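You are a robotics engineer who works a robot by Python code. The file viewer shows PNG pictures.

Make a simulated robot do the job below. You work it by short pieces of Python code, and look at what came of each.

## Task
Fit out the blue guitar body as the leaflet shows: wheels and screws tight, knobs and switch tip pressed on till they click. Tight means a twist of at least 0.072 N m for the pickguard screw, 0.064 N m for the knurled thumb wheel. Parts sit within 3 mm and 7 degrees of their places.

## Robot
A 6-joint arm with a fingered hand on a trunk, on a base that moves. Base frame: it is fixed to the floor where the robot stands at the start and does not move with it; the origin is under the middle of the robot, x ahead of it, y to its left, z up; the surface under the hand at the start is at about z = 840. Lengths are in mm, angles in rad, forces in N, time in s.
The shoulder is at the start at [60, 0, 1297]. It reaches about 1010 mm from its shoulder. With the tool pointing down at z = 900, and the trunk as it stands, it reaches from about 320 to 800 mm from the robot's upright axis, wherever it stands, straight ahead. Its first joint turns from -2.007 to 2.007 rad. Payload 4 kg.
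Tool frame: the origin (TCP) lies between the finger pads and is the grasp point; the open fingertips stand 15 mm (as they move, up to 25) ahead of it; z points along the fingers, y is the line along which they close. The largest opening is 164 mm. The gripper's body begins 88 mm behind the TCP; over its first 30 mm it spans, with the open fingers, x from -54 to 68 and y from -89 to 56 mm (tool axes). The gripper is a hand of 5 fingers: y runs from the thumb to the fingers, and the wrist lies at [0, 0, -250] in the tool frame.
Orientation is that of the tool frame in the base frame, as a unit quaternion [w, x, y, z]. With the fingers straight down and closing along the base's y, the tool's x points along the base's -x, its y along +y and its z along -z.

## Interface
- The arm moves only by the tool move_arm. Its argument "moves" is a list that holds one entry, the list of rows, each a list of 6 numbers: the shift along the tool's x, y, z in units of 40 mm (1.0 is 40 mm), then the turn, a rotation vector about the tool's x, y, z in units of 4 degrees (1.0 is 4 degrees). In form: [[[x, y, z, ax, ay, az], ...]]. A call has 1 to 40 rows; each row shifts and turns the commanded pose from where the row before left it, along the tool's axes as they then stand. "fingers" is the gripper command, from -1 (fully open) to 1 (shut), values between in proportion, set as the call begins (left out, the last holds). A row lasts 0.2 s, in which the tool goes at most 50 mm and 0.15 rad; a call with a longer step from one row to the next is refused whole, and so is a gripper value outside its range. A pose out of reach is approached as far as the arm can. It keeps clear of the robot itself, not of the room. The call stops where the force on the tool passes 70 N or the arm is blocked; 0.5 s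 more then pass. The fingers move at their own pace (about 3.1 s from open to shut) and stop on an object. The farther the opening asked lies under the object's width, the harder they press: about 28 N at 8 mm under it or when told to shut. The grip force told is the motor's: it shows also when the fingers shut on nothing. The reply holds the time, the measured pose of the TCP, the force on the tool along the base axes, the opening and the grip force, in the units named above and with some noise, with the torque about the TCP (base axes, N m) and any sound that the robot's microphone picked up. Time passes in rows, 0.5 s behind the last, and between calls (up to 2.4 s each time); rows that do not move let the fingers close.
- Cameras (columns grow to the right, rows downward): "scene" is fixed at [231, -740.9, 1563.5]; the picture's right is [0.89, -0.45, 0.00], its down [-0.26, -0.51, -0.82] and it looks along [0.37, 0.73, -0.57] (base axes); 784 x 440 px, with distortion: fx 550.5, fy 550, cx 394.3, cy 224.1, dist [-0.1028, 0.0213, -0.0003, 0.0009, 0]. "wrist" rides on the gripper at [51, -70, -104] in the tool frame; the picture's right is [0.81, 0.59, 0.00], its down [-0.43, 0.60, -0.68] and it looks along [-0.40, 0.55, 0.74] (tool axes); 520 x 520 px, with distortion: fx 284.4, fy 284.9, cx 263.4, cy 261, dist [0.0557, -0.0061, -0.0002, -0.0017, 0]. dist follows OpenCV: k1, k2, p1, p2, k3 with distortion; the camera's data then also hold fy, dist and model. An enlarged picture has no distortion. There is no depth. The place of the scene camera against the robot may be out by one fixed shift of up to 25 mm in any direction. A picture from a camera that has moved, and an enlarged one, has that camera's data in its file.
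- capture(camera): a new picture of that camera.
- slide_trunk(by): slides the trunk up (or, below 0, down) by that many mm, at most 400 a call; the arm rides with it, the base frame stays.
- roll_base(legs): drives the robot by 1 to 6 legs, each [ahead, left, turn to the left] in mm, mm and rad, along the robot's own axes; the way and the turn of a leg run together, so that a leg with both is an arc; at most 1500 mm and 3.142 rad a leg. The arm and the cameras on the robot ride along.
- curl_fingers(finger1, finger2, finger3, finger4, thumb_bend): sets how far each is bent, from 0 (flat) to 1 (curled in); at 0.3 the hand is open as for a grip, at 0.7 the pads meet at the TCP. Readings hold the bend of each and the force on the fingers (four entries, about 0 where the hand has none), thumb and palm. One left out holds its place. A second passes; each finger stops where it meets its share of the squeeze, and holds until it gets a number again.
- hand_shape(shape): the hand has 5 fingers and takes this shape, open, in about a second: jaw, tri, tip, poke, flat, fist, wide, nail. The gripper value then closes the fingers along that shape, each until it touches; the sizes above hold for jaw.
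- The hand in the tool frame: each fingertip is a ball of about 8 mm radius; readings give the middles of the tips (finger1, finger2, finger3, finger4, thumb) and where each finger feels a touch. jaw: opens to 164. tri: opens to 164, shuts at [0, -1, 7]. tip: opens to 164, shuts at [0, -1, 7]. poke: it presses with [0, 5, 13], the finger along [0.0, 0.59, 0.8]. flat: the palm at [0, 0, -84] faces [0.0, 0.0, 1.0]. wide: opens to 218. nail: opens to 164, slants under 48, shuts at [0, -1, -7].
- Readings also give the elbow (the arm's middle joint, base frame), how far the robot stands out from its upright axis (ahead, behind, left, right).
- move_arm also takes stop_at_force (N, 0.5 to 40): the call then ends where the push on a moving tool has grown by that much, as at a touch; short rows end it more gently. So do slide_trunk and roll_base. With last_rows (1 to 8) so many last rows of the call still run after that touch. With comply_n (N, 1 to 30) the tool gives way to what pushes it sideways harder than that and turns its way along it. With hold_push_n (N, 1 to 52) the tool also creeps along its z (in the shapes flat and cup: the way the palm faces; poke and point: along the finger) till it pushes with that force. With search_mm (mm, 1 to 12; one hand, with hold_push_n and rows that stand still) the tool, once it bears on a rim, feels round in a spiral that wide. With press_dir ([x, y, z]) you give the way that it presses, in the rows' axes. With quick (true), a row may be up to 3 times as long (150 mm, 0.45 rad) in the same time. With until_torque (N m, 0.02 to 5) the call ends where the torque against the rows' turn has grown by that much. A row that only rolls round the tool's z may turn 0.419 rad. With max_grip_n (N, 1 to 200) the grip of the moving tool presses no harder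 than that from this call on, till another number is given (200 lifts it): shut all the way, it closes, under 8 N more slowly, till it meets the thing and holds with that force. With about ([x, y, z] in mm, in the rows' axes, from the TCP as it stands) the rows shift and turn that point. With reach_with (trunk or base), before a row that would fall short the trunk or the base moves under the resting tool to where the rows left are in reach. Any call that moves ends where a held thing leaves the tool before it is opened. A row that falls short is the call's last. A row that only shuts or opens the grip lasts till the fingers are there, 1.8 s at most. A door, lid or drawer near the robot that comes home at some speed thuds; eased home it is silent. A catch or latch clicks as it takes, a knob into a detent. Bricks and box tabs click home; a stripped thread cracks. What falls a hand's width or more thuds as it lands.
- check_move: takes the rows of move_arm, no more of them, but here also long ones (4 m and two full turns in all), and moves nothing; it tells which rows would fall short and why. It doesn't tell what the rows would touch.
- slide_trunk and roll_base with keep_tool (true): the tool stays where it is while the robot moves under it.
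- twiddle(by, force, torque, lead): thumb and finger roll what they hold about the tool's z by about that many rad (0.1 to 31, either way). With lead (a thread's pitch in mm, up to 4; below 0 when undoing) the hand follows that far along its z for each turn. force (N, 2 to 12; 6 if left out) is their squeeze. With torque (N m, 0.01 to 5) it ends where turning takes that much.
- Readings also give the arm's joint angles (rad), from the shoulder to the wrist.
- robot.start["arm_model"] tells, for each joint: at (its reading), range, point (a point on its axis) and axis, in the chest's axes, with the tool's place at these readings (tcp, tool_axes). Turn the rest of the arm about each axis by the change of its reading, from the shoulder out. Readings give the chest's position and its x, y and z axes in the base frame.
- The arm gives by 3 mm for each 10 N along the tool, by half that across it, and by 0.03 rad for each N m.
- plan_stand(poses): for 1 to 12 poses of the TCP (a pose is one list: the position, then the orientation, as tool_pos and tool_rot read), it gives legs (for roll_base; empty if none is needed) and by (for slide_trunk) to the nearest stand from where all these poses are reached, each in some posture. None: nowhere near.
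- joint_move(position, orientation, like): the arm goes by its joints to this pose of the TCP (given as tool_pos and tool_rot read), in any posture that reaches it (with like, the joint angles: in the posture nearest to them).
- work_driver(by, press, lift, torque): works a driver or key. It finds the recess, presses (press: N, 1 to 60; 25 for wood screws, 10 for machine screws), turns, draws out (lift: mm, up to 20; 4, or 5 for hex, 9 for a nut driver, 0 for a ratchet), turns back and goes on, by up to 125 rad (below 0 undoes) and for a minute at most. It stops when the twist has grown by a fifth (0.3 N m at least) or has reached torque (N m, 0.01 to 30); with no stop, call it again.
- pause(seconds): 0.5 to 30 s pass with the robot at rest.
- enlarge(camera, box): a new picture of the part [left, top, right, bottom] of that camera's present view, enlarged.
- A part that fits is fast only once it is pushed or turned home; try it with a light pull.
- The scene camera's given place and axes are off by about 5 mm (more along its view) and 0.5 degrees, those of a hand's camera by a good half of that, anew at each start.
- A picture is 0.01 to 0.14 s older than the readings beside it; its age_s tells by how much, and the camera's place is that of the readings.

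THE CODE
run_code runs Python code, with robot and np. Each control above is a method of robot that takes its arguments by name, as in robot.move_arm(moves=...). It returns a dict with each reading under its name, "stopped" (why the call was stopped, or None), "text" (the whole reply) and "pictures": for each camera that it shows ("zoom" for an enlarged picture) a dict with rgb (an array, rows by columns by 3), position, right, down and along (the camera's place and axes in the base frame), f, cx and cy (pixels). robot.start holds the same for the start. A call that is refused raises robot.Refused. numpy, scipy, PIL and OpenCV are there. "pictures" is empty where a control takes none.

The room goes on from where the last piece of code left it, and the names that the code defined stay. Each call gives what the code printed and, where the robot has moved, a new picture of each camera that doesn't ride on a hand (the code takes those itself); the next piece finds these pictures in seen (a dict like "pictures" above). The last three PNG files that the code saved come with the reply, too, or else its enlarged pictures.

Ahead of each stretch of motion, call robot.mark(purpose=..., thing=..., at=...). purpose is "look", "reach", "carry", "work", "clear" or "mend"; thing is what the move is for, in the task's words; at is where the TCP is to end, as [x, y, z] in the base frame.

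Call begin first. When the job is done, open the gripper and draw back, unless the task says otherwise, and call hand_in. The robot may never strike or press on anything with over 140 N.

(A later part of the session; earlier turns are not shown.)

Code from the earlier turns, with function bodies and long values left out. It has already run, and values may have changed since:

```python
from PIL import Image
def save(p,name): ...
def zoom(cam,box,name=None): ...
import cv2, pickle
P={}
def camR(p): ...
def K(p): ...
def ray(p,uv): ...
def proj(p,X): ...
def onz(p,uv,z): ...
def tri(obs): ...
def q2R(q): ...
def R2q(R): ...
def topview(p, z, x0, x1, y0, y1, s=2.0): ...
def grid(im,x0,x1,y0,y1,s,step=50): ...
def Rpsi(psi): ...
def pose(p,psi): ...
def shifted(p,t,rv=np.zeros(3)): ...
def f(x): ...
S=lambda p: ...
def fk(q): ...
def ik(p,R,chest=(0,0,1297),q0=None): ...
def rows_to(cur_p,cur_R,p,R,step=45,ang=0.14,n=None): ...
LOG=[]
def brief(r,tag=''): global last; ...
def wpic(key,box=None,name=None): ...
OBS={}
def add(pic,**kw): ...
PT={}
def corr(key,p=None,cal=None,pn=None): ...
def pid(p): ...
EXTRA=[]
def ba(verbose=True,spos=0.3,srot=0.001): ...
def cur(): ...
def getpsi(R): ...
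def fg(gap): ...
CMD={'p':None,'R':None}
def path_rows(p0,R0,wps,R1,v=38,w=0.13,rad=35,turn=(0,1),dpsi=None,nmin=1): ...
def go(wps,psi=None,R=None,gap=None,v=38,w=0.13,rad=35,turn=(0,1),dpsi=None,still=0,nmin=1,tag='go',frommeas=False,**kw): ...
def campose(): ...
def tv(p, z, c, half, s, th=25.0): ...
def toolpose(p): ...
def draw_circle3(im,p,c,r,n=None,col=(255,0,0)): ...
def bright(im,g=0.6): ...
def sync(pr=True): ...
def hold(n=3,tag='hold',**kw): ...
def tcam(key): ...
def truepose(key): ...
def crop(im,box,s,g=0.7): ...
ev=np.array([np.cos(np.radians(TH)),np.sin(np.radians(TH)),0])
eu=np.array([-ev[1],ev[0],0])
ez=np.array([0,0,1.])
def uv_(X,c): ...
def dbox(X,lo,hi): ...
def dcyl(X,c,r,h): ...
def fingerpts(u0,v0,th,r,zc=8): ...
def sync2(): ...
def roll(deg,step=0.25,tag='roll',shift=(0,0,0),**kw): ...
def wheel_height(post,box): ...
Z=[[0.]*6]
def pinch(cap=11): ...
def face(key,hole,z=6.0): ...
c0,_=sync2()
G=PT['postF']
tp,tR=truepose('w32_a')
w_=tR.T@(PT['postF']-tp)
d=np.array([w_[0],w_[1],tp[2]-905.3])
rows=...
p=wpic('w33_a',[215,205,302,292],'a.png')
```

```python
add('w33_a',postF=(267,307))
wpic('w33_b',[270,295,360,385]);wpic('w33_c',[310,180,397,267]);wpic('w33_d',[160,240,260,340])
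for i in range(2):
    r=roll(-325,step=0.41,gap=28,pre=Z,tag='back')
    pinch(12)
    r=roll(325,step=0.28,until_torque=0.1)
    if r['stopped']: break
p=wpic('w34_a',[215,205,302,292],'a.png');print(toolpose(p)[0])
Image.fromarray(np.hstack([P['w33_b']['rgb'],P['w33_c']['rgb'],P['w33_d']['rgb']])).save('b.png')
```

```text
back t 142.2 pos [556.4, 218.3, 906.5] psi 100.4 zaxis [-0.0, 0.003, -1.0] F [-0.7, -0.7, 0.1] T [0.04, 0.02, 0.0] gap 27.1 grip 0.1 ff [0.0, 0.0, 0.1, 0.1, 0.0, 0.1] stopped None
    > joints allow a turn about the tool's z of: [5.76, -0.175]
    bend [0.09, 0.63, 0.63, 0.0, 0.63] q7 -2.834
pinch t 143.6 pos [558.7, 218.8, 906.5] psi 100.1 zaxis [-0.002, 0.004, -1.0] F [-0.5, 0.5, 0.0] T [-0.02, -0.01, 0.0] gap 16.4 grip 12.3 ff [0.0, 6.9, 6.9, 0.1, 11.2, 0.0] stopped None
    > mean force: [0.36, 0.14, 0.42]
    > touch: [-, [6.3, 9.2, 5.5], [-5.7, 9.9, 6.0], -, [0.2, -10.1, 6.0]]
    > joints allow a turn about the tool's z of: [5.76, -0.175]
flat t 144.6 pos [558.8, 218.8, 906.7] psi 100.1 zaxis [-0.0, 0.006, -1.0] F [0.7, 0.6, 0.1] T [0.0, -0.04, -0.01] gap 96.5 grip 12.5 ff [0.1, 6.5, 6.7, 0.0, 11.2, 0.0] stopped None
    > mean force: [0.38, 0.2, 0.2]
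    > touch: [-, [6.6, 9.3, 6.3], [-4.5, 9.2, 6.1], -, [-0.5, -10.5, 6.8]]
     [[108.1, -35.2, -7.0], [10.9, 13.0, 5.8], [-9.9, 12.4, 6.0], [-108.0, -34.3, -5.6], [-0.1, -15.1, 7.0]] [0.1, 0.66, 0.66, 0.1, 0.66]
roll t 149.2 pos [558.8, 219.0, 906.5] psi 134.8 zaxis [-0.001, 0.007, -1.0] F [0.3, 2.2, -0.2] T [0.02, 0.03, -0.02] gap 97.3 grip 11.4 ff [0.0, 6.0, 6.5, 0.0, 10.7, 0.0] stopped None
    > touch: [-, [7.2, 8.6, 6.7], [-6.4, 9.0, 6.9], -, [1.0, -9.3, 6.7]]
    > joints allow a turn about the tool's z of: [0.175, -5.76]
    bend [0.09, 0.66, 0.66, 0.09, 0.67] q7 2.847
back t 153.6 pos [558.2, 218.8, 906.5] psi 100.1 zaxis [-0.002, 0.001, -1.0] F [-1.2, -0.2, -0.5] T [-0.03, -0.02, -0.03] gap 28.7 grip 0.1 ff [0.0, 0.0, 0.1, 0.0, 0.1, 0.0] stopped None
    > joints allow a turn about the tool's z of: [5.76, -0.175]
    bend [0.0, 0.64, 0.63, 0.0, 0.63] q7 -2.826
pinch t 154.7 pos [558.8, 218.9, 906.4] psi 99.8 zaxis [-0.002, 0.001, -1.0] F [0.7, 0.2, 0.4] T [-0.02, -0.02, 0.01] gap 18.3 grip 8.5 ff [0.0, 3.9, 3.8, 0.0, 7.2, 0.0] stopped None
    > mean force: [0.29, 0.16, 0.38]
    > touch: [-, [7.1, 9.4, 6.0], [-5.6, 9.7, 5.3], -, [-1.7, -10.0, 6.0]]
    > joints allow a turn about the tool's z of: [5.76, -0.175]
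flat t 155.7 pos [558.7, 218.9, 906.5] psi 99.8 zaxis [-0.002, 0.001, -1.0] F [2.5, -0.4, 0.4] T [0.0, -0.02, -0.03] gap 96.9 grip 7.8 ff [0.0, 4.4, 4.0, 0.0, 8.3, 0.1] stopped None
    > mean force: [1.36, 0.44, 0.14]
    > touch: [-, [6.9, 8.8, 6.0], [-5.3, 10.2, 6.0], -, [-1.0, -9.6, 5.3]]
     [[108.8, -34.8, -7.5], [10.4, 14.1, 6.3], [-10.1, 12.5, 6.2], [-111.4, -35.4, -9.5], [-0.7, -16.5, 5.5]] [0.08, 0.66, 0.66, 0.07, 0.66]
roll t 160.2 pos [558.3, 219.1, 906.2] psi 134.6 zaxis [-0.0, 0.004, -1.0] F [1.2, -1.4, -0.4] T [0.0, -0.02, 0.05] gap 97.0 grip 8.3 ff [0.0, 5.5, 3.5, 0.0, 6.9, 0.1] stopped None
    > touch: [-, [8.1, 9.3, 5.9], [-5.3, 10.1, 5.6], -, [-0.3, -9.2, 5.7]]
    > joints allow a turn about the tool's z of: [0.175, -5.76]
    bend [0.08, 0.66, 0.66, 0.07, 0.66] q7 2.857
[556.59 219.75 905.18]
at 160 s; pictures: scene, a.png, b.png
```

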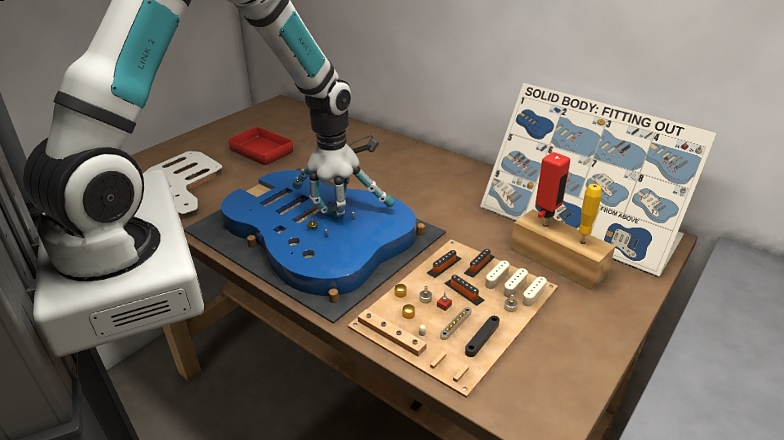

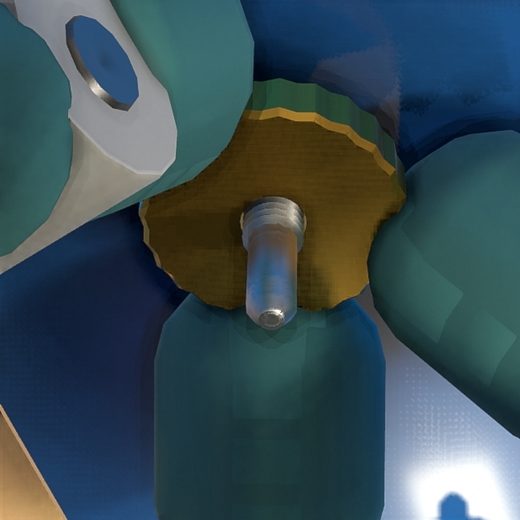

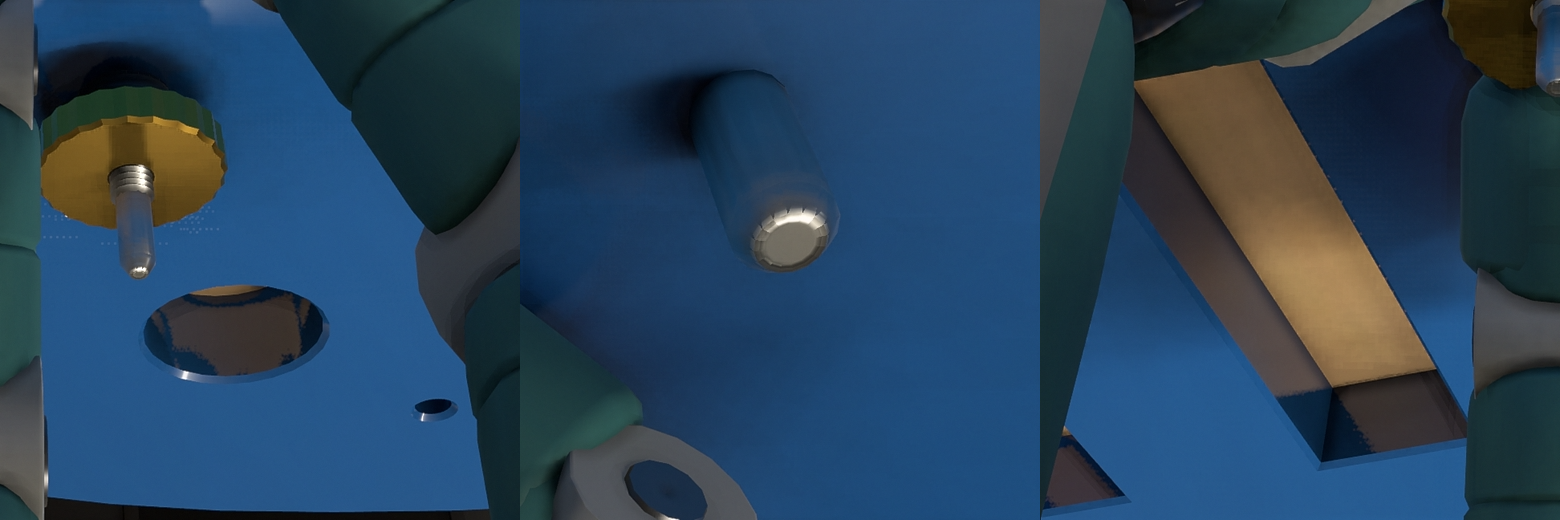

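```python
add('w33_b',postN=(139,272),h_NR=(435,410),potA=(235,334));add('w33_c',studF=(270,243));add('w33_d',k3NL=(281,470));add('w34_a',postF=(272,319))
add('s_posts',potA=(175,341),k3NL=(161,209))
r=roll(-245,step=0.41,gap=28,pre=Z,tag='back')
pinch(12)
r=roll(240,step=0.11,until_torque=0.1)
p=wpic('w35_a',[215,205,302,292],'a.png');print(toolpose(p)[0])
```

```text
back t 163.9 pos [555.4, 218.2, 906.8] psi 20.1 zaxis [-0.004, -0.001, -1.0] F [0.9, -0.1, 0.2] T [0.02, 0.01, 0.01] gap 28.4 grip 0.1 ff [0.0, 0.1, 0.0, 0.0, 0.0, 0.0] stopped None
    > joints allow a turn about the tool's z of: [4.363, -1.571]
    bend [0.0, 0.64, 0.63, 0.0, 0.63] q7 -1.429
pinch t 165.0 pos [557.1, 218.8, 907.3] psi 19.9 zaxis [-0.004, 0.001, -1.0] F [0.3, -2.4, 0.2] T [0.02, -0.01, 0.0] gap 18.3 grip 12.2 ff [0.0, 5.0, 5.2, 0.1, 9.9, 0.0] stopped None
    > mean force: [0.29, -0.48, 0.35]
    > touch: [-, [6.7, 7.0, 5.0], [-6.8, 8.2, 5.9], -, [-0.2, -11.9, 5.9]]
    > joints allow a turn about the tool's z of: [4.363, -1.571]
flat t 166.0 pos [556.9, 218.8, 907.2] psi 19.9 zaxis [-0.004, 0.001, -1.0] F [0.5, -2.7, 0.3] T [-0.02, -0.04, -0.01] gap 96.2 grip 11.5 ff [0.1, 5.4, 5.5, 0.0, 11.7, 0.0] stopped None
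    > mean force: [0.55, -1.6, 0.09]
    > touch: [-, [6.0, 8.3, 5.6], [-7.0, 7.9, 5.6], -, [0.7, -12.1, 6.1]]
     [[109.1, -35.0, -8.2], [9.5, 12.9, 6.2], [-8.7, 12.8, 6.1], [-109.5, -36.1, -9.1], [0.2, -16.9, 6.3]] [0.1, 0.67, 0.66, 0.09, 0.66]
roll t 174.2 pos [557.3, 219.2, 906.9] psi 155.5 zaxis [0.001, 0.006, -1.0] F [-2.3, 0.2, 0.8] T [0.0, 0.05, 0.09] gap 96.2 grip 11.7 ff [0.1, 6.4, 6.6, 0.0, 10.3, 0.1] stopped stopped in row 37: the torque grew by the amount asked; the commanded pose is now the measured one
    > touch: [-, [7.9, 8.0, 5.6], [-4.1, 10.1, 6.2], -, [0.8, -9.7, 5.8]]
    > joints allow a turn about the tool's z of: [0.524, -5.411]
    > stopped in row 37: the torque grew by the amount asked; the commanded pose is now the measured one
    bend [0.1, 0.66, 0.66, 0.09, 0.66] q7 2.491
[555.53 220.25 904.51]
at 174 s; pictures: scene, a.png
```

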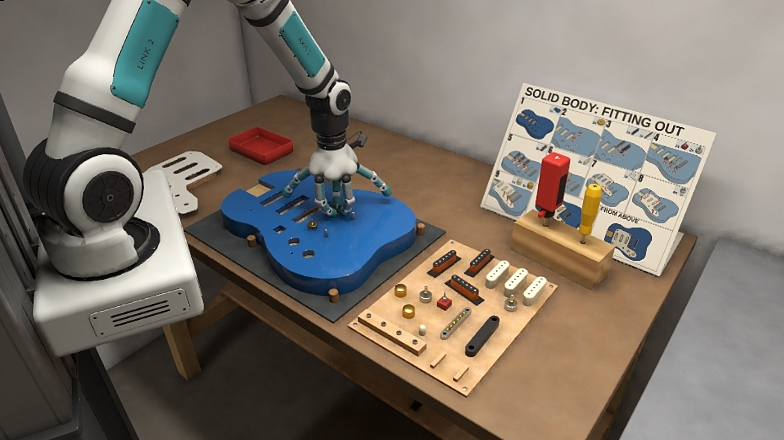

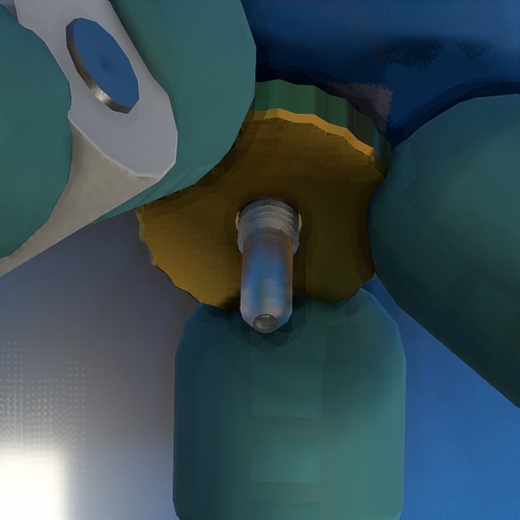

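```python
ts=[]
for i in range(4):
    r=robot.pause(seconds=0.5);ts.append(r['wrist_torque'])
print(np.array(ts),np.mean(ts,0));last=r
free=[l[1]['wrist_torque'][2] for l in LOG if l[0] in('back','down','go','up','shape','open','carry','lift') and max(l[1]['finger forces'])<0.3]
print(np.mean(free),np.std(free),len(free))
```

```text
[[-0.01  0.02  0.11]
 [ 0.01  0.02  0.08]
 [-0.03 -0.02  0.06]
 [-0.03  0.03  0.09]] [-0.01  0.01  0.08]
-0.0033333333333333335 0.014907119849998597 18
at 176 s; pictures: scene
```

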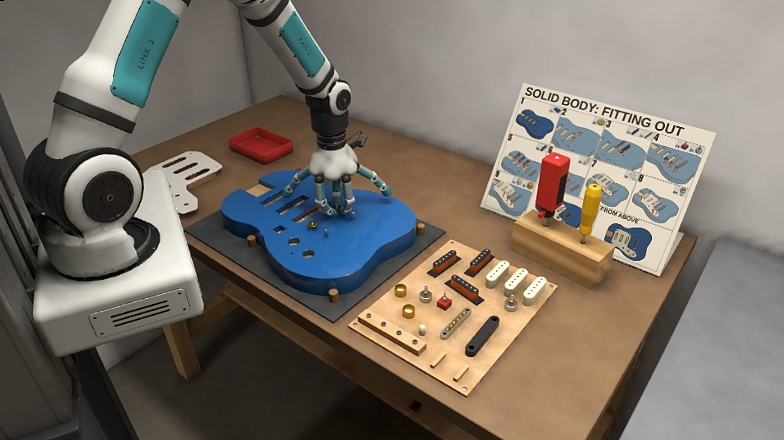

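```python
r=roll(18,step=0.04,until_torque=0.05)
ts=[r['wrist_torque']]
for i in range(3):
    r=robot.pause(seconds=0.5);ts.append(r['wrist_torque'])
print(np.array(ts),np.mean(ts,0));last=r
p=wpic('w36_a',[215,205,302,292])
Image.fromarray(np.hstack([face('w35_a',(269,221))[:384],face('w36_a',(269,221))[:384]])).save('a.png')
```

```text
roll t 178.0 pos [557.3, 219.3, 906.8] psi 144.0 zaxis [0.004, 0.005, -1.0] F [-0.7, 2.4, 0.4] T [0.02, 0.01, 0.13] gap 96.2 grip 12.7 ff [0.0, 7.2, 6.1, 0.1, 12.5, 0.0] stopped stopped in row 7: the torque grew by the amount asked; the commanded pose is now the measured one
    > touch: [-, [9.0, 7.0, 6.9], [-3.4, 9.9, 6.0], -, [1.9, -10.3, 5.5]]
    > joints allow a turn about the tool's z of: [0.175, -5.585]
    > stopped in row 7: the torque grew by the amount asked; the commanded pose is now the measured one
    bend [0.1, 0.66, 0.66, 0.09, 0.66] q7 2.686
[[ 0.02  0.01  0.13]
 [-0.02 -0.01  0.14]
 [-0.01  0.03  0.13]
 [ 0.    0.    0.1 ]] [-0.    0.01  0.12]
at 180 s; pictures: scene, a.png
```

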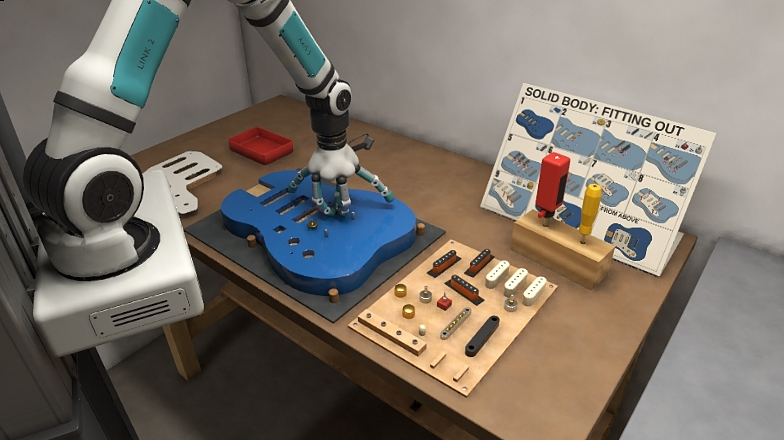

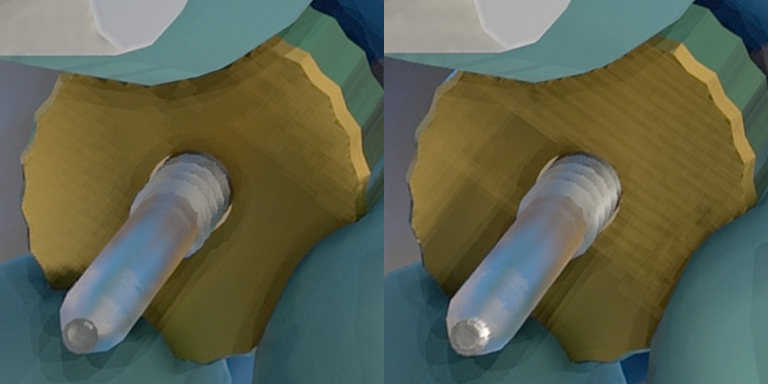

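```python
add('w35_a',postF=(265,323))
ba(verbose=False,spos=0.8,srot=0.003)
def inplane(skey,wkey,uv,ang,off=0):
    tp,tR=truepose(wkey);p=corr(skey);o=tR.T@(p['position']-tp);d=tR.T@ray(p,uv)
    er=np.array([np.sin(np.radians(ang)),np.cos(np.radians(ang)),0]);n=np.array([er[1],-er[0],0])
    if n@o<0:n=-n
    t=(off-o@n)/(d@n);X=o+t*d;return np.array([X@er,X[2]]),round(abs(d@n),2)
print('f1 0.11',[inplane('s23','w23_a',uv,108,o) for uv,o in (((495,32),0),((598,138),11),((663,205),10),((706,234),0))])
print('thumb gap33',[inplane('s21','w21_a',uv,180,o) for uv,o in (((237,20),0),((246,173),12),((300,215),10),((313,250),0))])
print('thumb gap16',[inplane('s22','w22_a',uv,180,o) for uv,o in (((250,85),0),((275,228),12),((330,263),10),((343,293),0))])
print('f3 gap16 (s23)',[inplane('s23','w23_a',uv,-36,o) for uv,o in (((222,67),0),((248,215),11),((300,274),10),((333,293),0))])
print('f1 flat',[inplane('s21','w21_a',uv,108,o) for uv,o in (((119,19),11),((75,73),10),((56,103),0))])
print('f3 gap33',[inplane('s21','w21_a',uv,-36,o) for uv,o in (((521,83),11),)])
```

```text
wrist [ 2.73 -0.62  1.53] [ 0.13 -0.09 -0.11] sd [0.37 0.98 1.09] [0.12 0.13 0.11]
scene [ -0.89  10.41 -22.03] [0.33 0.18 0.54] cost 48.97554528926 501
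  off w_tray tlN [0.62 3.99]
f1 0.11 [(array([ 46.79, -87.24]), np.float64(0.86)), (array([ 80.  , -53.07]), np.float64(0.84)), (array([100.54, -25.87]), np.float64(0.83)), (array([113.96,  -7.49]), np.float64(0.83))]
thumb gap33 [(array([ 45.37, -88.73]), np.float64(0.68)), (array([ 59.57, -43.17]), np.float64(0.66)), (array([ 38.25, -15.18]), np.float64(0.65)), (array([26.4 ,  9.17]), np.float64(0.64))]
thumb gap16 [(array([ 46.23, -88.09]), np.float64(0.67)), (array([ 53.43, -41.73]), np.float64(0.65)), (array([ 30.73, -14.93]), np.float64(0.64)), (array([18.32,  8.37]), np.float64(0.63))]
f3 gap16 (s23) [(array([ 47.32, -90.03]), np.float64(0.8)), (array([ 49.62, -39.6 ]), np.float64(0.78)), (array([33.5 , -9.11]), np.float64(0.76)), (array([17.94, 10.6 ]), np.float64(0.76))]
f1 flat [(array([ 81.3 , -58.44]), np.float64(0.71)), (array([103.33, -32.33]), np.float64(0.7)), (array([120.8 , -10.93]), np.float64(0.69))]
f3 gap33 [(array([ 53.92, -41.16]), np.float64(0.85))]
at 180 s; pictures: none, as the robot has not moved
```

```python
P['s_u1']=zoom('scene',[422,240,552,313],'a.png')
P['s_u2']=zoom('scene',[380,275,510,348],'b.png')
Image.fromarray(cv2.resize(P['w2_b']['rgb'],None,fx=2,fy=2,interpolation=cv2.INTER_CUBIC)).save('c.png')
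```

```text
at 180 s; pictures: a.png, b.png, c.png
```

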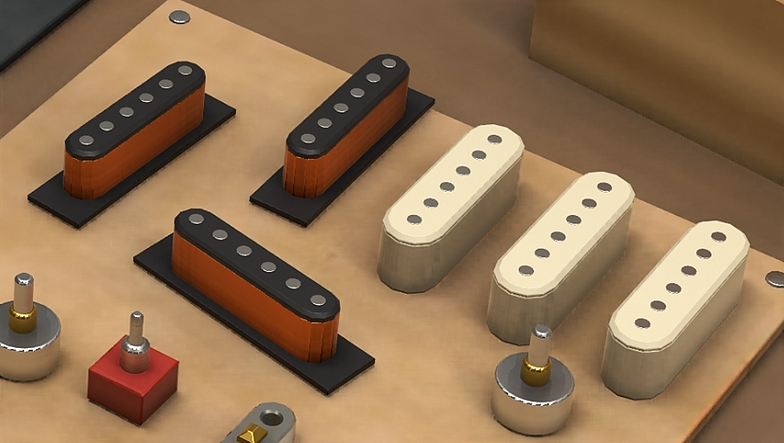

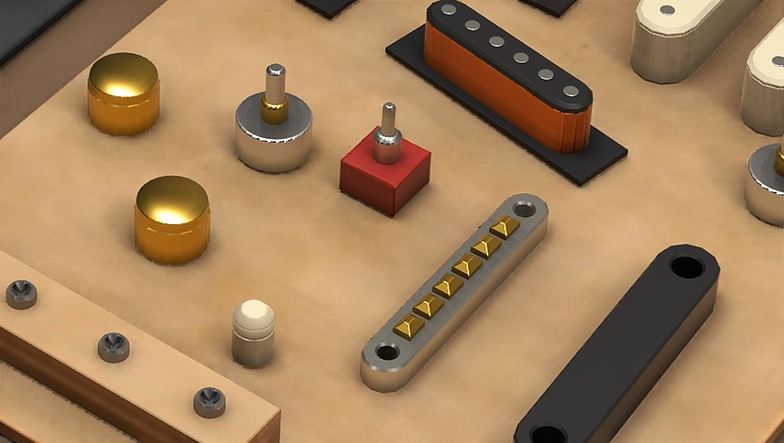

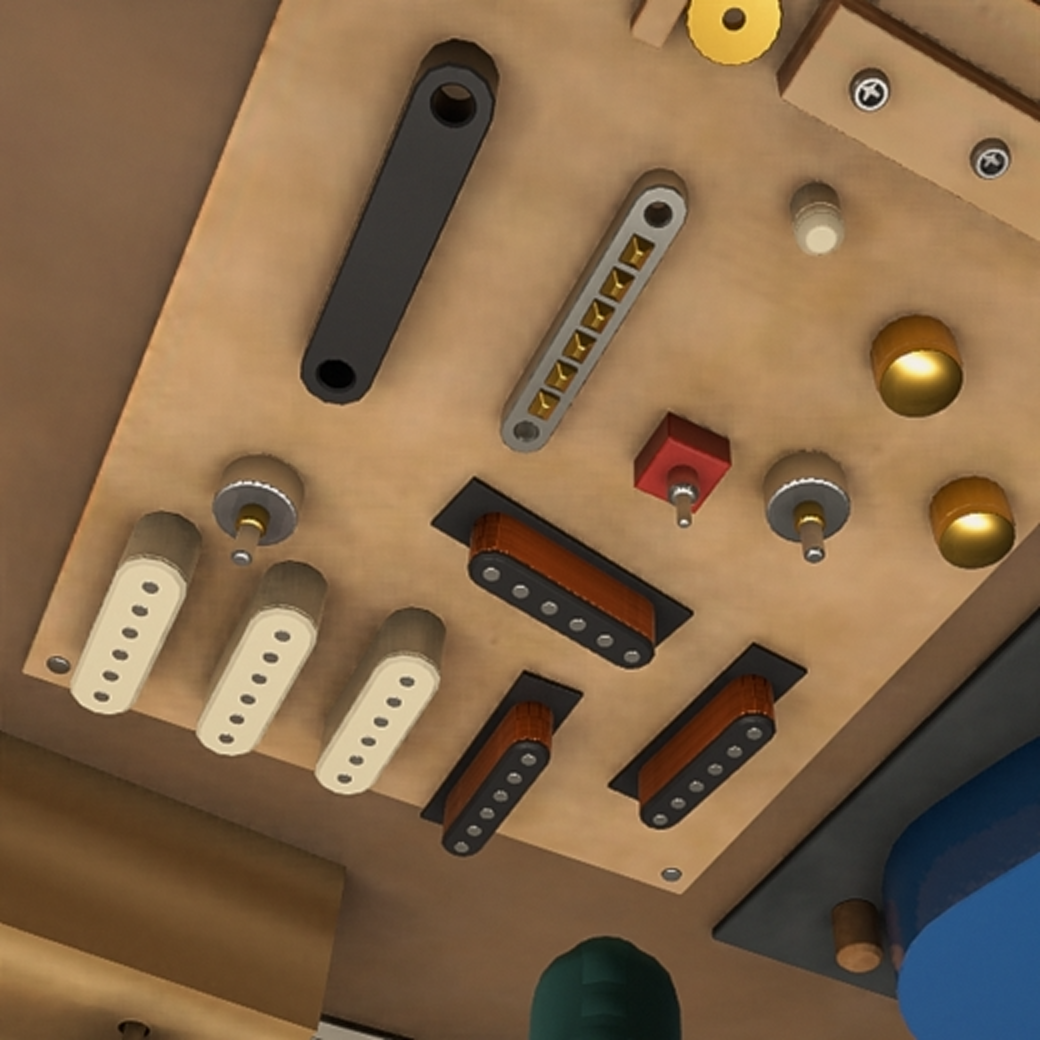

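```python
def add2(pic,s,**kw): add(pic,**{k:(np.array(v)+0.5)/s-0.5 for k,v in kw.items()})
add2('w2_b',2,p3a=(491,574),p3b=(632,657),p2a=(529,759),p2b=(461,847),p1a=(754,733),p1b=(660,820),c3a=(150,587),c3b=(101,697),c2a=(282,636),c2b=(226,739),c1a=(407,682),c1b=(345,778),
     pot1T=(813,555),pot2T=(241,558),swT=(684,523),swc1=(634,485),swc2=(669,431),swc3=(731,461),p3c1=(431,524),p3c2=(473,479),p3c3=(693,613))
add('s_u1',p3b=(196,219),p3a=(318,299),p2a=(308,138),p2b=(389,63),p1a=(87,140),p1b=(185,70),c3a=(642,323),c3b=(719,236),c2a=(526,269),c2b=(605,187),c1a=(414,219),c1b=(495,139),pot2T=(542,330),pot1T=(23,278),swT=(136,315),nNW=(180,16),p3c2=(329,391),p3c1=(376,358),p3c3=(134,257))
add('s_u2',pot1T=(275,68),swT=(389,106),swc1=(431,152),swc2=(393,187),swc3=(340,159),brN=(387,352),brF=(525,209),tlF=(686,266),tipT=(254,308),sc2=(21,290),sc3=(113,342),sc4=(209,397))
add('w3_b',p3a=(107,361),p3b=(180,419),p1a=(236,462),p1b=(160,481),p2a=(84,436))
for k in [('s_tray',n) for n in('swT','tipT','pot1T','pot2T','sc1','sc2','sc3','sc4','brN','brF','tlN','tlF')]:
    if k[1]!='sc1': OBS.pop(k,None)
OBS[('s_tray','sc1')]=np.array([168,215.5]);OBS.pop(('w_tray','tlN'))
EXTRA.append(lambda X,c:np.array([X[n][2]-X['p3a'][2] for n in('p3b','p2a','p2b','p1a','p1b')]+[X[n][2]-X['c1a'][2] for n in('c1b','c2a','c2b','c3a','c3b')]+[X['pot1T'][2]-X['pot2T'][2],X['swc1'][2]-X['swc2'][2],X['swc3'][2]-X['swc2'][2],X['p3c1'][2]-X['p3c2'][2],X['p3c3'][2]-X['p3c2'][2]])/0.2)
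ba(verbose=False,spos=0.8,srot=0.003)
UV=lambda X:np.array([X@eu,X@ev,X[2]])
XY=lambda u,v,z=0:u*eu+v*ev+z*ez
for n in sorted(PT):
    if not n.startswith(('held','wh')): print(n,PT[n],UV(PT[n]))
```

```text
wrist [ 2.78 -0.4   1.33] [ 0.17 -0.1  -0.14] sd [0.36 0.9  1.02] [0.11 0.12 0.11]
scene [ -1.05   9.98 -22.07] [0.35 0.15 0.55] cost 68.21896969675157 600
  off w3_b tipT [-0.7   4.05]
  off w3_b p2a [-0.62  6.65]
brF [ 667.15 -134.13  853.98] [-404.46  547.25  853.98]
brN [ 600.1  -166.83  853.95] [-405.64  472.67  853.95]
c1a [747.24 -90.14 868.73] [-398.61  638.44  868.73]
c1b [794.15 -68.15 868.73] [-398.59  690.25  868.73]
c2a [ 764.49 -126.03  868.74] [-438.43  638.83  868.74]
c2b [ 811.24 -104.29  868.73] [-438.57  690.4   868.73]
c3a [ 781.15 -162.38  868.74] [-478.41  638.5   868.74]
c3b [ 828.38 -140.15  868.73] [-478.31  690.7   868.73]
colF [556.24 218.71 894.48] [-37.9  596.49 894.48]
colN [489.38 186.98 894.63] [-38.27 522.48 894.63]
h_FR [555.77 263.87 889.05] [  3.19 615.22 889.05]
h_NR [423.76 124.79 889.03] [-66.76 436.68 889.03]
k3FL [536.18 275.71 888.98] [ 22.23 602.51 888.98]
k3FR [546.46 253.7  889.07] [ -2.07 602.48 889.07]
k3NL [458.99 238.2  889.11] [ 21.   516.7  889.11]
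nNE [ 851.93 -145.71  845.49] [-493.34  709.67  845.49]
nNW [754.5   62.72 845.49] [-263.27  709.86  845.49]
nSE [ 572.17 -277.61  845.49] [-494.11  400.38  845.49]
nSW [474.51 -69.88 845.49] [-264.57  400.06  845.49]
p1a [675.64  -6.87 867.2 ] [-292.82  608.93  867.2 ]
p1b [723.5   11.06 867.18] [-296.89  659.88  867.18]
p2a [740.55 -39.07 867.1 ] [-349.52  654.04  867.1 ]
p2b [787.84 -16.61 867.18] [-349.25  706.39  867.18]
p3a [ 699.7  -107.63  867.18] [-394.28  587.97  867.18]
p3b [686.71 -57.28 867.22] [-343.17  597.57  867.22]
p3c1 [ 713.81 -121.29  848.29] [-412.63  594.96  848.29]
p3c2 [ 692.63 -127.21  848.28] [-409.01  573.26  848.28]
p3c3 [671.13 -46.25 848.29] [-326.57  588.13  848.29]
postF [556.37 218.67 912.02] [-37.99 596.59 912.02]
postN [489.39 187.01 912.01] [-38.25 522.51 912.01]
pot1T [616.81 -69.03 878.26] [-324.16  529.28  878.26]
pot2T [ 744.52 -159.6   878.26] [-460.35  606.51  878.26]
potA [439.38 159.7  888.67] [-41.77 465.63 888.67]
sc1 [498.98 -74.92 863.3 ] [-279.52  420.08  863.3 ]
sc2 [ 512.99 -106.21  863.27] [-313.78  419.49  863.27]
sc3 [ 527.56 -136.64  863.32] [-347.53  419.78  863.32]
sc4 [ 542.   -167.06  863.29] [-381.2   419.95  863.29]
studF [578.44 180.36 906.47] [-82.05 600.32 906.47]
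studN [504.46 145.74 906.46] [-82.02 518.64 906.46]
swT [638.94 -99.62 878.61] [-361.25  536.34  878.61]
swc1 [ 650.05 -107.41  861.83] [-373.02  543.11  861.83]
swc2 [ 631.81 -115.91  861.84] [-372.98  522.97  861.84]
swc3 [623.79 -98.03 861.84] [-353.38  523.3   861.84]
tipT [ 570.01 -142.31  861.91] [-370.67  455.82  861.91]
tlF [ 693.53 -180.3   858.58] [-457.46  551.56  858.58]
tlN [ 621.07 -218.46  858.46] [-461.29  469.75  858.46]
at 180 s; pictures: none, as the robot has not moved
```

```python
ZT=844.6;ZB=889.0
OBJ={}  # name -> list of (a(u,v), b(u,v), r, ztop)
def cap(a,b,r,z): return (np.array(a,float)[:2],np.array(b,float)[:2],r,z)
U=lambda n:UV(PT[n])
OBJ['bridge']=[cap(U('brN'),U('brF'),6.5,856)]
OBJ['tail']=[cap(U('tlN'),U('tlF'),9,858.6)]
OBJ['switch']=[cap(U('swT'),U('swT'),13,859),cap(U('swT'),U('swT'),3.5,879)]
for i in(1,2): OBJ['pot%d'%i]=[cap(U('pot%dT'%i),U('pot%dT'%i),12,858),cap(U('pot%dT'%i),U('pot%dT'%i),4,878.5)]
for i in(1,2,3):
    a,b=U('p%da'%i),U('p%db'%i);OBJ['pu%d'%i]=[cap(a,b,8.5,867.3),cap(a+(a-b)*0.15,b+(b-a)*0.15,12,847)]
    OBJ['cov%d'%i]=[cap(U('c%da'%i),U('c%db'%i),10.5,868.8)]
OBJ['tip']=[cap(U('tipT'),U('tipT'),5.5,862)]
kA=onz(corr('s_u2'),(124,76),860.5);kB=onz(corr('s_u2'),(172,201),860.5);print(UV(kA),UV(kB))
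OBJ['knobA']=[cap(UV(kA),UV(kA),10.5,863)];OBJ['knobB']=[cap(UV(kB),UV(kB),10.5,863)]
OBJ['block']=[cap((-270,420),(-390,420),13,858.6)]+[cap(U('sc%d'%i),U('sc%d'%i),4.5,863.3) for i in(1,2,3,4)]
OBJ['bars']=[cap((-430,403),(-430,431),5,853),cap((-475,403),(-475,431),5,853)]
OBJ['posts']=[cap(U(n),U(n),2.5,912) for n in('postN','postF')]+[cap(U(n),U(n),11,899.4) for n in('postN','postF')]
OBJ['studs']=[cap(U(n),U(n),4,906.5) for n in('studN','studF')]
def finger_poly(r,nail=False):
    tip=np.array([r,-7.3 if nail else 6.5]);dj=tip+(np.array([22.5,-11.]) if nail else np.array([14.3,-20.3]));b=np.array([46,-88.])
    D=np.linalg.norm(dj-b);L1,L2=48,35;a=(L1*L1-L2*L2+D*D)/(2*D);h=np.sqrt(max(0,L1*L1-a*a));e=(dj-b)/D
    m=b+a*e+h*np.array([e[1],-e[0]]);return np.array([b,m,dj,tip])
def parked_poly(bend):
    A=np.array([[46,-88],[81,-56],[103,-31],[118,-10.]]);B=np.array([[46,-88],[74,-49],[91,-20],[97,3.5]]);k=bend/0.25;return A*(1-k)+B*k
def hand_pts(r,bend=0.15,nail=False,rth=None):
    out={}
    for nm,ang,pl in(('f1',108,parked_poly(bend)),('f2',36,finger_poly(r,nail)),('f3',-36,finger_poly(r,nail)),('f4',-108,parked_poly(bend)),('th',180,finger_poly(r if rth is None else rth,nail))):
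        q=np.vstack([np.linspace(pl[i],pl[i+1],9) for i in range(3)]);a=np.radians(ang)
        rad=np.r_[np.full(18,10.5),np.linspace(10,8,9)]
        out[nm]=(np.c_[q[:,0]*np.sin(a),q[:,0]*np.cos(a),q[:,1]],rad)
    return out
def clearance(p,psi,rs,skip=(),bends=(0,0.12,0.25),nail=False,R=None):
    R=Rpsi(psi) if R is None else R;res={}
    for r in rs:
      for bd in bends:
        for nm,(X,rad) in hand_pts(r,bd,nail).items():
            W=X@R.T+p;Q=np.c_[W@eu,W@ev];z=W[:,2]
            for on,cs in OBJ.items():
                if on in skip and nm in('f2','f3','th'): continue
                for a,b,rr,zt in cs:
                    ab=b-a;t=np.clip((Q-a)@ab/(ab@ab+1e-9),0,1);dh=np.maximum(0,np.linalg.norm(Q-a-np.outer(t,ab),axis=1)-rr)
                    d=(np.hypot(dh,np.maximum(0,z-zt))-rad).min();key=(nm+('@%.2f'%bd if nm in('f1','f4') else ''),on)
                    res[key]=min(res.get(key,99),d)
    return [(k[0],k[1],round(float(v),1)) for k,v in sorted(res.items(),key=lambda kv:kv[1])[:4]]
cb=(PT['brN']+PT['brF'])/2;ct=(PT['tlN']+PT['tlF'])/2
for psi in(25,-155):
    print('bridge',psi,clearance(np.r_[cb[:2],859.5],psi,(22,17),skip=['bridge']))
    print('  place',psi,clearance(np.r_[((PT['postN']+PT['postF'])/2)[:2],914.3],psi,(22,17)))
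    print('tail',psi,clearance(np.r_[ct[:2],860.5],psi,(25,19),skip=['tail','bridge']))
```

```text
[-277.55  513.83  860.5 ] [-323.69  478.27  860.5 ]
bridge 25 [('f1@0.25', 'bars', -5.0), ('f3', 'switch', -4.0), ('f4@0.00', 'cov2', -1.4), ('f1@0.12', 'bars', 2.5)]
  place 25 [('f3', 'posts', 12.6), ('f2', 'posts', 12.9), ('th', 'posts', 22.8), ('th', 'studs', 32.0)]
tail 25 [('f1@0.25', 'bars', 2.0), ('f4@0.00', 'cov3', 5.2), ('f1@0.12', 'bars', 8.7), ('f4@0.25', 'pot2', 9.1)]
bridge -155 [('f1@0.25', 'pu3', -8.7), ('f4@0.25', 'block', -8.0), ('f4@0.12', 'block', -3.6), ('f1@0.12', 'pu3', 0.3)]
  place -155 [('f3', 'posts', 12.6), ('f2', 'posts', 12.9), ('f2', 'studs', 19.1), ('f3', 'studs', 19.2)]
tail -155 [('f4@0.25', 'bars', -4.0), ('f4@0.12', 'bars', 3.0), ('f1@0.00', 'cov2', 3.7), ('f1@0.12', 'cov2', 9.8)]
at 180 s; pictures: none, as the robot has not moved
```

```python
del OBS[('w3_b','p2a')],OBS[('w3_b','tipT')]
G=cb-1.75*eu-4*ev
print(clearance(np.r_[G[:2],859.3],-154,(22,17),skip=['bridge'],bends=(0,0.12)))
robot.mark(purpose='reach',thing='bridge',at=[G[0],G[1],859])
r=hold(1,gap=28,tag='open')
c0,_=sync2()
r=go([[c0[0],c0[1],965],[G[0],G[1],955],[G[0],G[1],885]],psi=-154,dpsi=(-154-getpsi(CMD['R']))%360,turn=(0.1,0.8),rad=40)
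p=wpic('w37',name='a.png');print(toolpose(p)[0],getpsi(toolpose(p)[1]))
```

```text
[('f1@0.12', 'pu3', -3.6), ('f4@0.12', 'block', -2.1), ('f1@0.00', 'pu3', 6.0), ('f2', 'tail', 9.5)]
open t 181.1 pos [556.6, 218.3, 906.0] psi 143.7 zaxis [-0.002, 0.007, -1.0] F [-0.3, 0.3, -0.3] T [0.02, -0.01, 0.0] gap 28.1 grip 0.0 ff [0.0, 0.0, 0.0, 0.1, 0.0, 0.0] stopped None
    > mean force: [-0.47, 0.93, 0.28]
    > joints allow a turn about the tool's z of: [0.175, -5.585]
go t 184.7 pos [630.8, -154.8, 885.2] psi -154.3 zaxis [0.002, 0.002, -1.0] F [0.1, -0.1, -0.1] T [0.0, -0.02, 0.01] gap 28.5 grip 0.1 ff [0.1, 0.1, 0.0, 0.0, 0.0, 0.0] stopped None
    > joints allow a turn about the tool's z of: [2.094, -3.84]
    err [ 0.05 -1.04  0.2 ]
[ 630.28 -153.66  883.53] -154.3914608909448
at 185 s; pictures: scene, a.png
```

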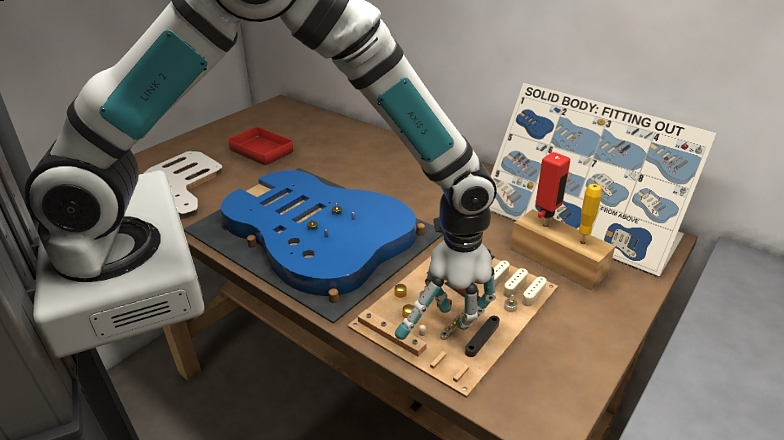

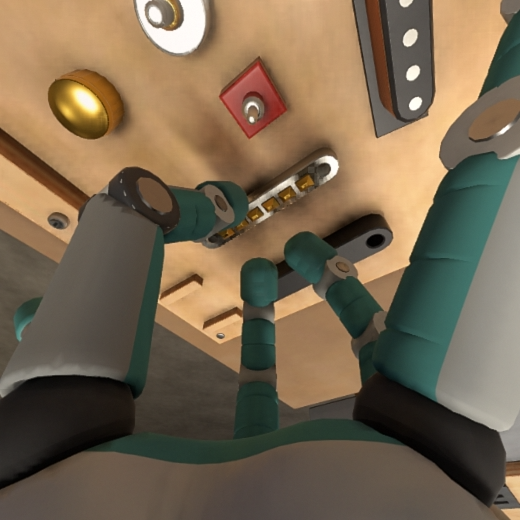

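```python
a=wpic('w37_a',[195,120,355,280]);b=wpic('w37_b',[200,45,305,150]);c=wpic('w37_c',[340,0,490,150]);d=wpic('w37_d',[40,0,220,180])
Image.fromarray(np.hstack([a['rgb'],b['rgb']])).save('a.png');Image.fromarray(np.hstack([c['rgb'],d['rgb']])).save('b.png')
wpic('w37_e',[330,190,420,280],'c.png')
```

```text
at 185 s; pictures: a.png, b.png, c.png
```

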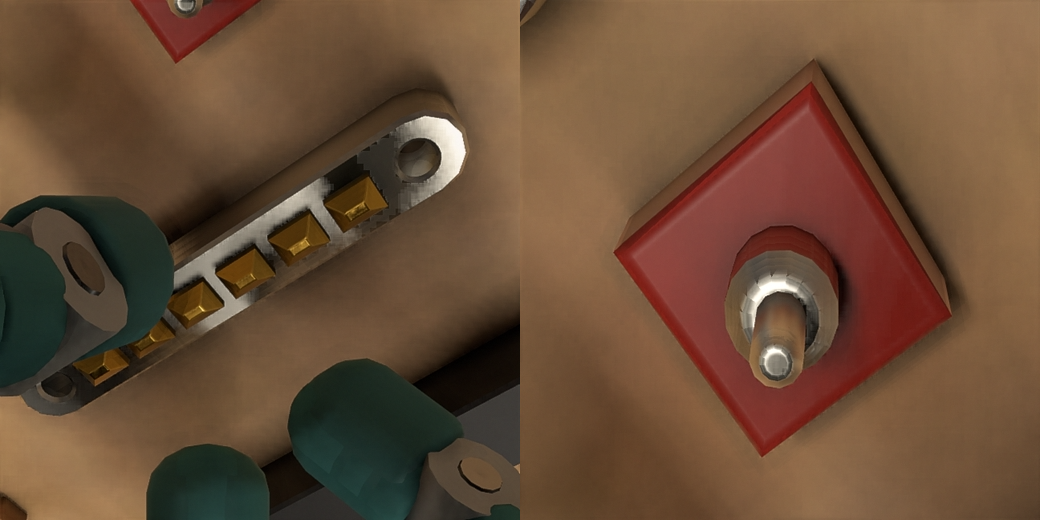

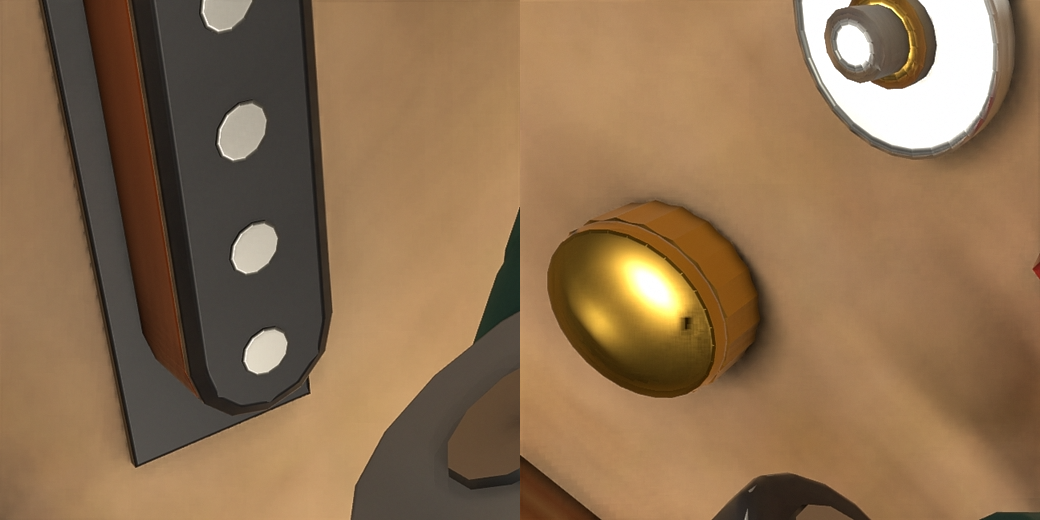

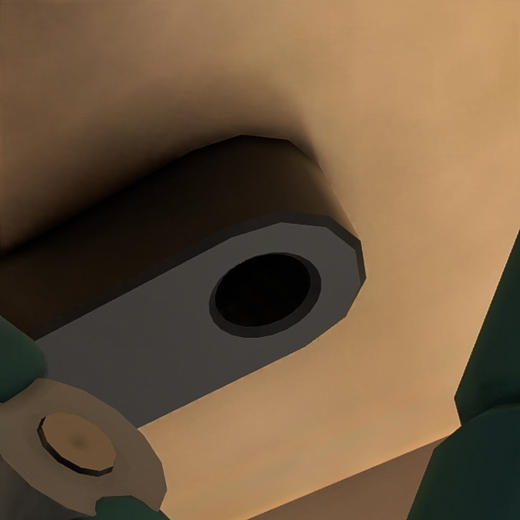

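```python
add('w37_a',brF=(419,160),brN=(57,387));add('w37_b',swc1=(430,316),swc2=(242,457),swc3=(94,252),swT=(255,361))
add('w37_c',p3a=(266,351),p3c2=(136,467),p3c1=(310,393));add('w37_d',pot1T=(333,45));add('w37_e',tlF=(265,294))
ba(verbose=False,spos=0.8,srot=0.003)
for n in('brN','brF','swc1','swc2','swc3','swT','p3a','p3b','p3c1','p3c2','p3c3','pot1T','tlF','tlN','nSE'): print(n,PT[n],U(n))
tp,tR=truepose('w37_a');cb=(PT['brN']+PT['brF'])/2
print(tp,getpsi(tR),tR.T@(PT['brN']-tp),tR.T@(PT['brF']-tp))
print('switch 4th',UV(onz(corr('w37_b'),(293,82),PT['swc1'][2])))
```

```text
wrist [ 2.8  -0.46  1.23] [ 0.22 -0.12 -0.14] sd [0.35 0.89 0.99] [0.1  0.11 0.1 ]
scene [ -0.95   9.88 -21.51] [0.32 0.2  0.53] cost 58.19273488169098 624
  off w3_b p1b [-3.7   1.41]
brN [ 600.06 -166.97  853.74] [-405.75  472.57  853.74]
brF [ 666.83 -134.65  853.91] [-404.8   546.74  853.91]
swc1 [ 652.07 -104.48  857.84] [-371.22  546.17  857.84]
swc2 [ 634.13 -112.94  857.83] [-371.27  526.33  857.83]
swc3 [625.74 -94.88 857.82] [-351.35  526.4   857.82]
swT [638.82 -99.68 878.26] [-361.26  536.21  878.26]
p3a [ 699.04 -108.68  867.66] [-394.95  586.93  867.66]
p3b [686.14 -58.24 867.69] [-343.8   596.64  867.69]
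p3c1 [ 713.8  -121.35  847.61] [-412.69  594.92  847.61]
p3c2 [ 692.68 -126.98  847.57] [-408.82  573.41  847.57]
p3c3 [671.33 -46.03 847.58] [-326.46  588.42  847.58]
pot1T [617.11 -68.55 877.38] [-323.85  529.76  877.38]
tlF [ 693.42 -180.64  858.54] [-457.73  551.31  858.54]
tlN [ 620.95 -218.72  858.35] [-461.48  469.53  858.35]
nSE [ 572.08 -277.83  845.2 ] [-494.27  400.21  845.2 ]
[ 630.19 -153.13  883.52] -154.37805181397584 [-33.22  -0.49  29.7 ] [40.96 -0.76 29.71]
switch 4th [-351.4   546.38  857.84]
at 185 s; pictures: none, as the robot has not moved
```

```python
def tmove(d,rv=(0,0,0),fr=(1,),lat=None,tag='t',pre=[],post=[],**kw):
    # move by d in tool axes, split into fractions fr; lateral part (x,y) and turn spread over the first rows (lat)
    lat=fr if lat is None else list(lat)+[0]*(len(fr)-len(lat))
    rows=[[d[0]*l/40,d[1]*l/40,d[2]*f/40,rv[0]*l/4,rv[1]*l/4,rv[2]*l/4] for f,l in zip(fr,lat)]
    if 'gap' in kw: kw['fingers']=fg(kw.pop('gap'))
    CMD['p']=None
    return brief(robot.move_arm(moves=[[[float(a) for a in r_] for r_ in pre+rows+post]],**kw),tag)
r=tmove([5.7,1.1,26],fr=[0.17,0.19,0.19,0.17,0.12,0.08,0.04,0.04],lat=[0.4,0.4,0.2],stop_at_force=2.5,tag='down')
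p=wpic('w38_a',[175,150,375,350],'a.png');print(toolpose(p)[0],r['fingertips'],r['bend'])
zoom('scene',[390,285,520,358],'b.png')
```

```text
down t 187.1 pos [637.1, -152.4, 860.8] psi -154.3 zaxis [0.002, 0.002, -1.0] F [-0.3, -0.7, 2.1] T [-0.04, 0.0, -0.01] gap 29.5 grip 0.0 ff [0.0, 0.1, 0.8, 0.0, 0.5, 0.0] stopped stopped in row 8: the force on the tool changed by as much as was asked; the commanded pose now lies on the row's line, as far along as the tool got
    > touch: [-, -, [-11.7, 17.2, 15.3], -, [-1.0, -22.8, 15.4]]
    > joints allow a turn about the tool's z of: [2.094, -3.84]
    > stopped in row 8: the force on the tool changed by as much as was asked; the commanded pose now lies on the row's line, as far along as the tool got
[ 635.53 -152.38  860.19] [[113.3, -35.9, -10.8], [13.6, 18.1, 7.1], [-12.7, 17.1, 6.3], [-110.4, -36.0, -8.7], [0.5, -22.5, 6.5]] [0.0, 0.64, 0.64, 0.0, 0.63]
at 187 s; pictures: scene, a.png, b.png
```

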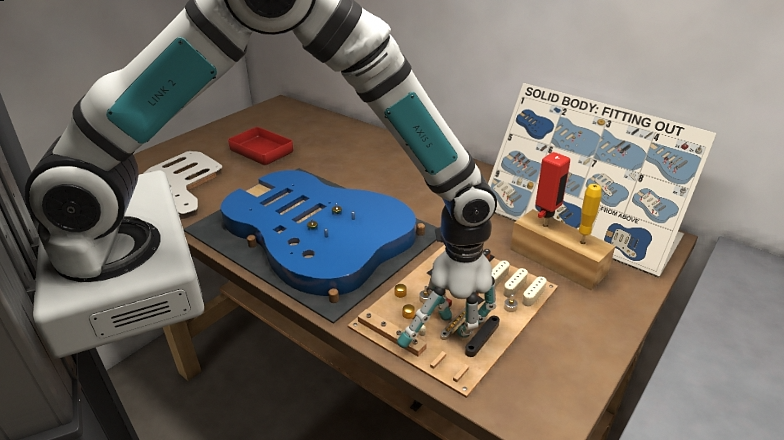

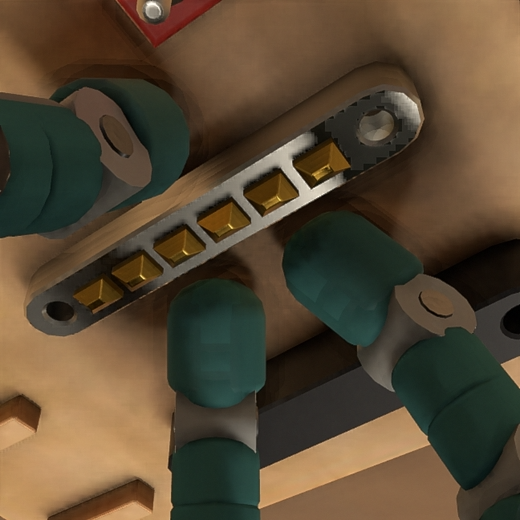

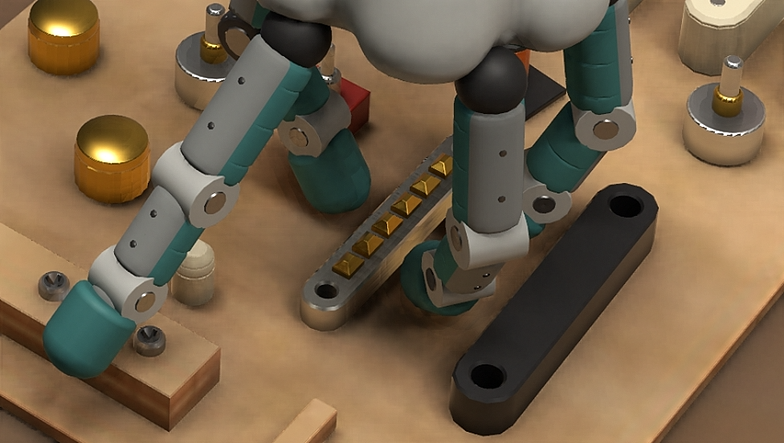

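```python
add('w38_a',brF=(376,126),brN=(60,312))
def lift_carry(wps,psi,v=36,lift=(2,4,7,11),rad=45,turn=(0.1,0.85),dpsi=None,tag='carry',R=None,w=0.13,**kw):
    c0,R0_=sync2();rows=[[0,0,-a/40,0,0,0] for a in lift];s0=c0+R0_@np.array([0,0,-sum(lift)])
    wps=[[s0[0],s0[1],w_] if np.isscalar(w_) else w_ for w_ in wps];R1=Rpsi(psi) if R is None else R
    rr=path_rows(s0,R0_,wps,R1,v=v,w=w,rad=rad,turn=turn,dpsi=dpsi)
    # drop the slow first row so the lift flows into the way
    if len(rr)>6 and np.linalg.norm(np.array(rr[0][3:]))<1e-6 and np.linalg.norm(np.array(rr[0][:3])+rr[1][:3])*40<45:
        rr[1]=[rr[1][i]+(rr[0][i] if i<3 else 0) for i in range(6)];rr=rr[1:]
    rows+=rr;assert len(rows)<=40,len(rows)
    if 'gap' in kw: kw['fingers']=fg(kw.pop('gap'))
    r=brief(robot.move_arm(moves=[rows],**kw),tag)
    if r['stopped']: CMD['p']=None
    else: CMD['p'],CMD['R']=np.array(wps[-1],float),R1;print('    err',np.array(r['tool_pos'])-CMD['p'],r['bend'])
    return r
r=hold(1,gap=0,max_grip_n=10,tag='close');print(r['fingertips'],r['bend'])
p=wpic('w39_a',[175,150,375,350],'a.png')
ff=r['finger forces']
if min(ff[1],ff[2],ff[4])>1.5:
    mid=(PT['postN']+PT['postF'])/2;G=mid+2*ev-1.75*eu
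    robot.mark(purpose='carry',thing='bridge',at=[G[0],G[1],915])
    r=lift_carry([960,[G[0],G[1],965],[G[0],G[1],936]],-154.7)
    p=wpic('w40_a',[175,130,395,350],'b.png');print(toolpose(p)[0],getpsi(toolpose(p)[1]))
    P['s40']=zoom('scene',[265,170,395,243],'c.png')
```

```text
close t 188.6 pos [637.2, -152.2, 861.3] psi -154.3 zaxis [0.002, 0.002, -1.0] F [0.7, 0.2, 0.1] T [0.02, 0.02, 0.0] gap 13.2 grip 9.8 ff [0.0, 4.9, 6.1, 0.0, 10.3, 0.0] stopped None
    > mean force: [-0.33, -0.83, 2.29]
    > touch: [-, [6.0, 5.8, 6.3], [-6.2, 6.2, 7.1], -, [-0.1, -9.1, 7.1]]
    > joints allow a turn about the tool's z of: [2.094, -3.84]
[[108.1, -34.4, -6.1], [6.7, 11.1, 6.8], [-6.9, 11.3, 6.1], [-107.9, -35.4, -6.0], [0.2, -14.2, 6.2]] [0.1, 0.68, 0.68, 0.11, 0.66]
carry t 192.7 pos [523.4, 201.1, 935.5] psi -154.3 zaxis [0.002, 0.0, -1.0] F [-0.4, -0.9, 0.4] T [0.05, -0.01, 0.02] gap 12.4 grip 9.6 ff [0.0, 0.0, 0.1, 0.0, 0.0, 0.1] stopped None
    > joints allow a turn about the tool's z of: [1.396, -4.538]
    err [-2.01 -1.   -0.5 ] [0.17, 0.71, 0.72, 0.16, 0.67]
[521.43 201.27 933.59] -154.37028812088633
at 193 s; pictures: scene, a.png, b.png, c.png
```

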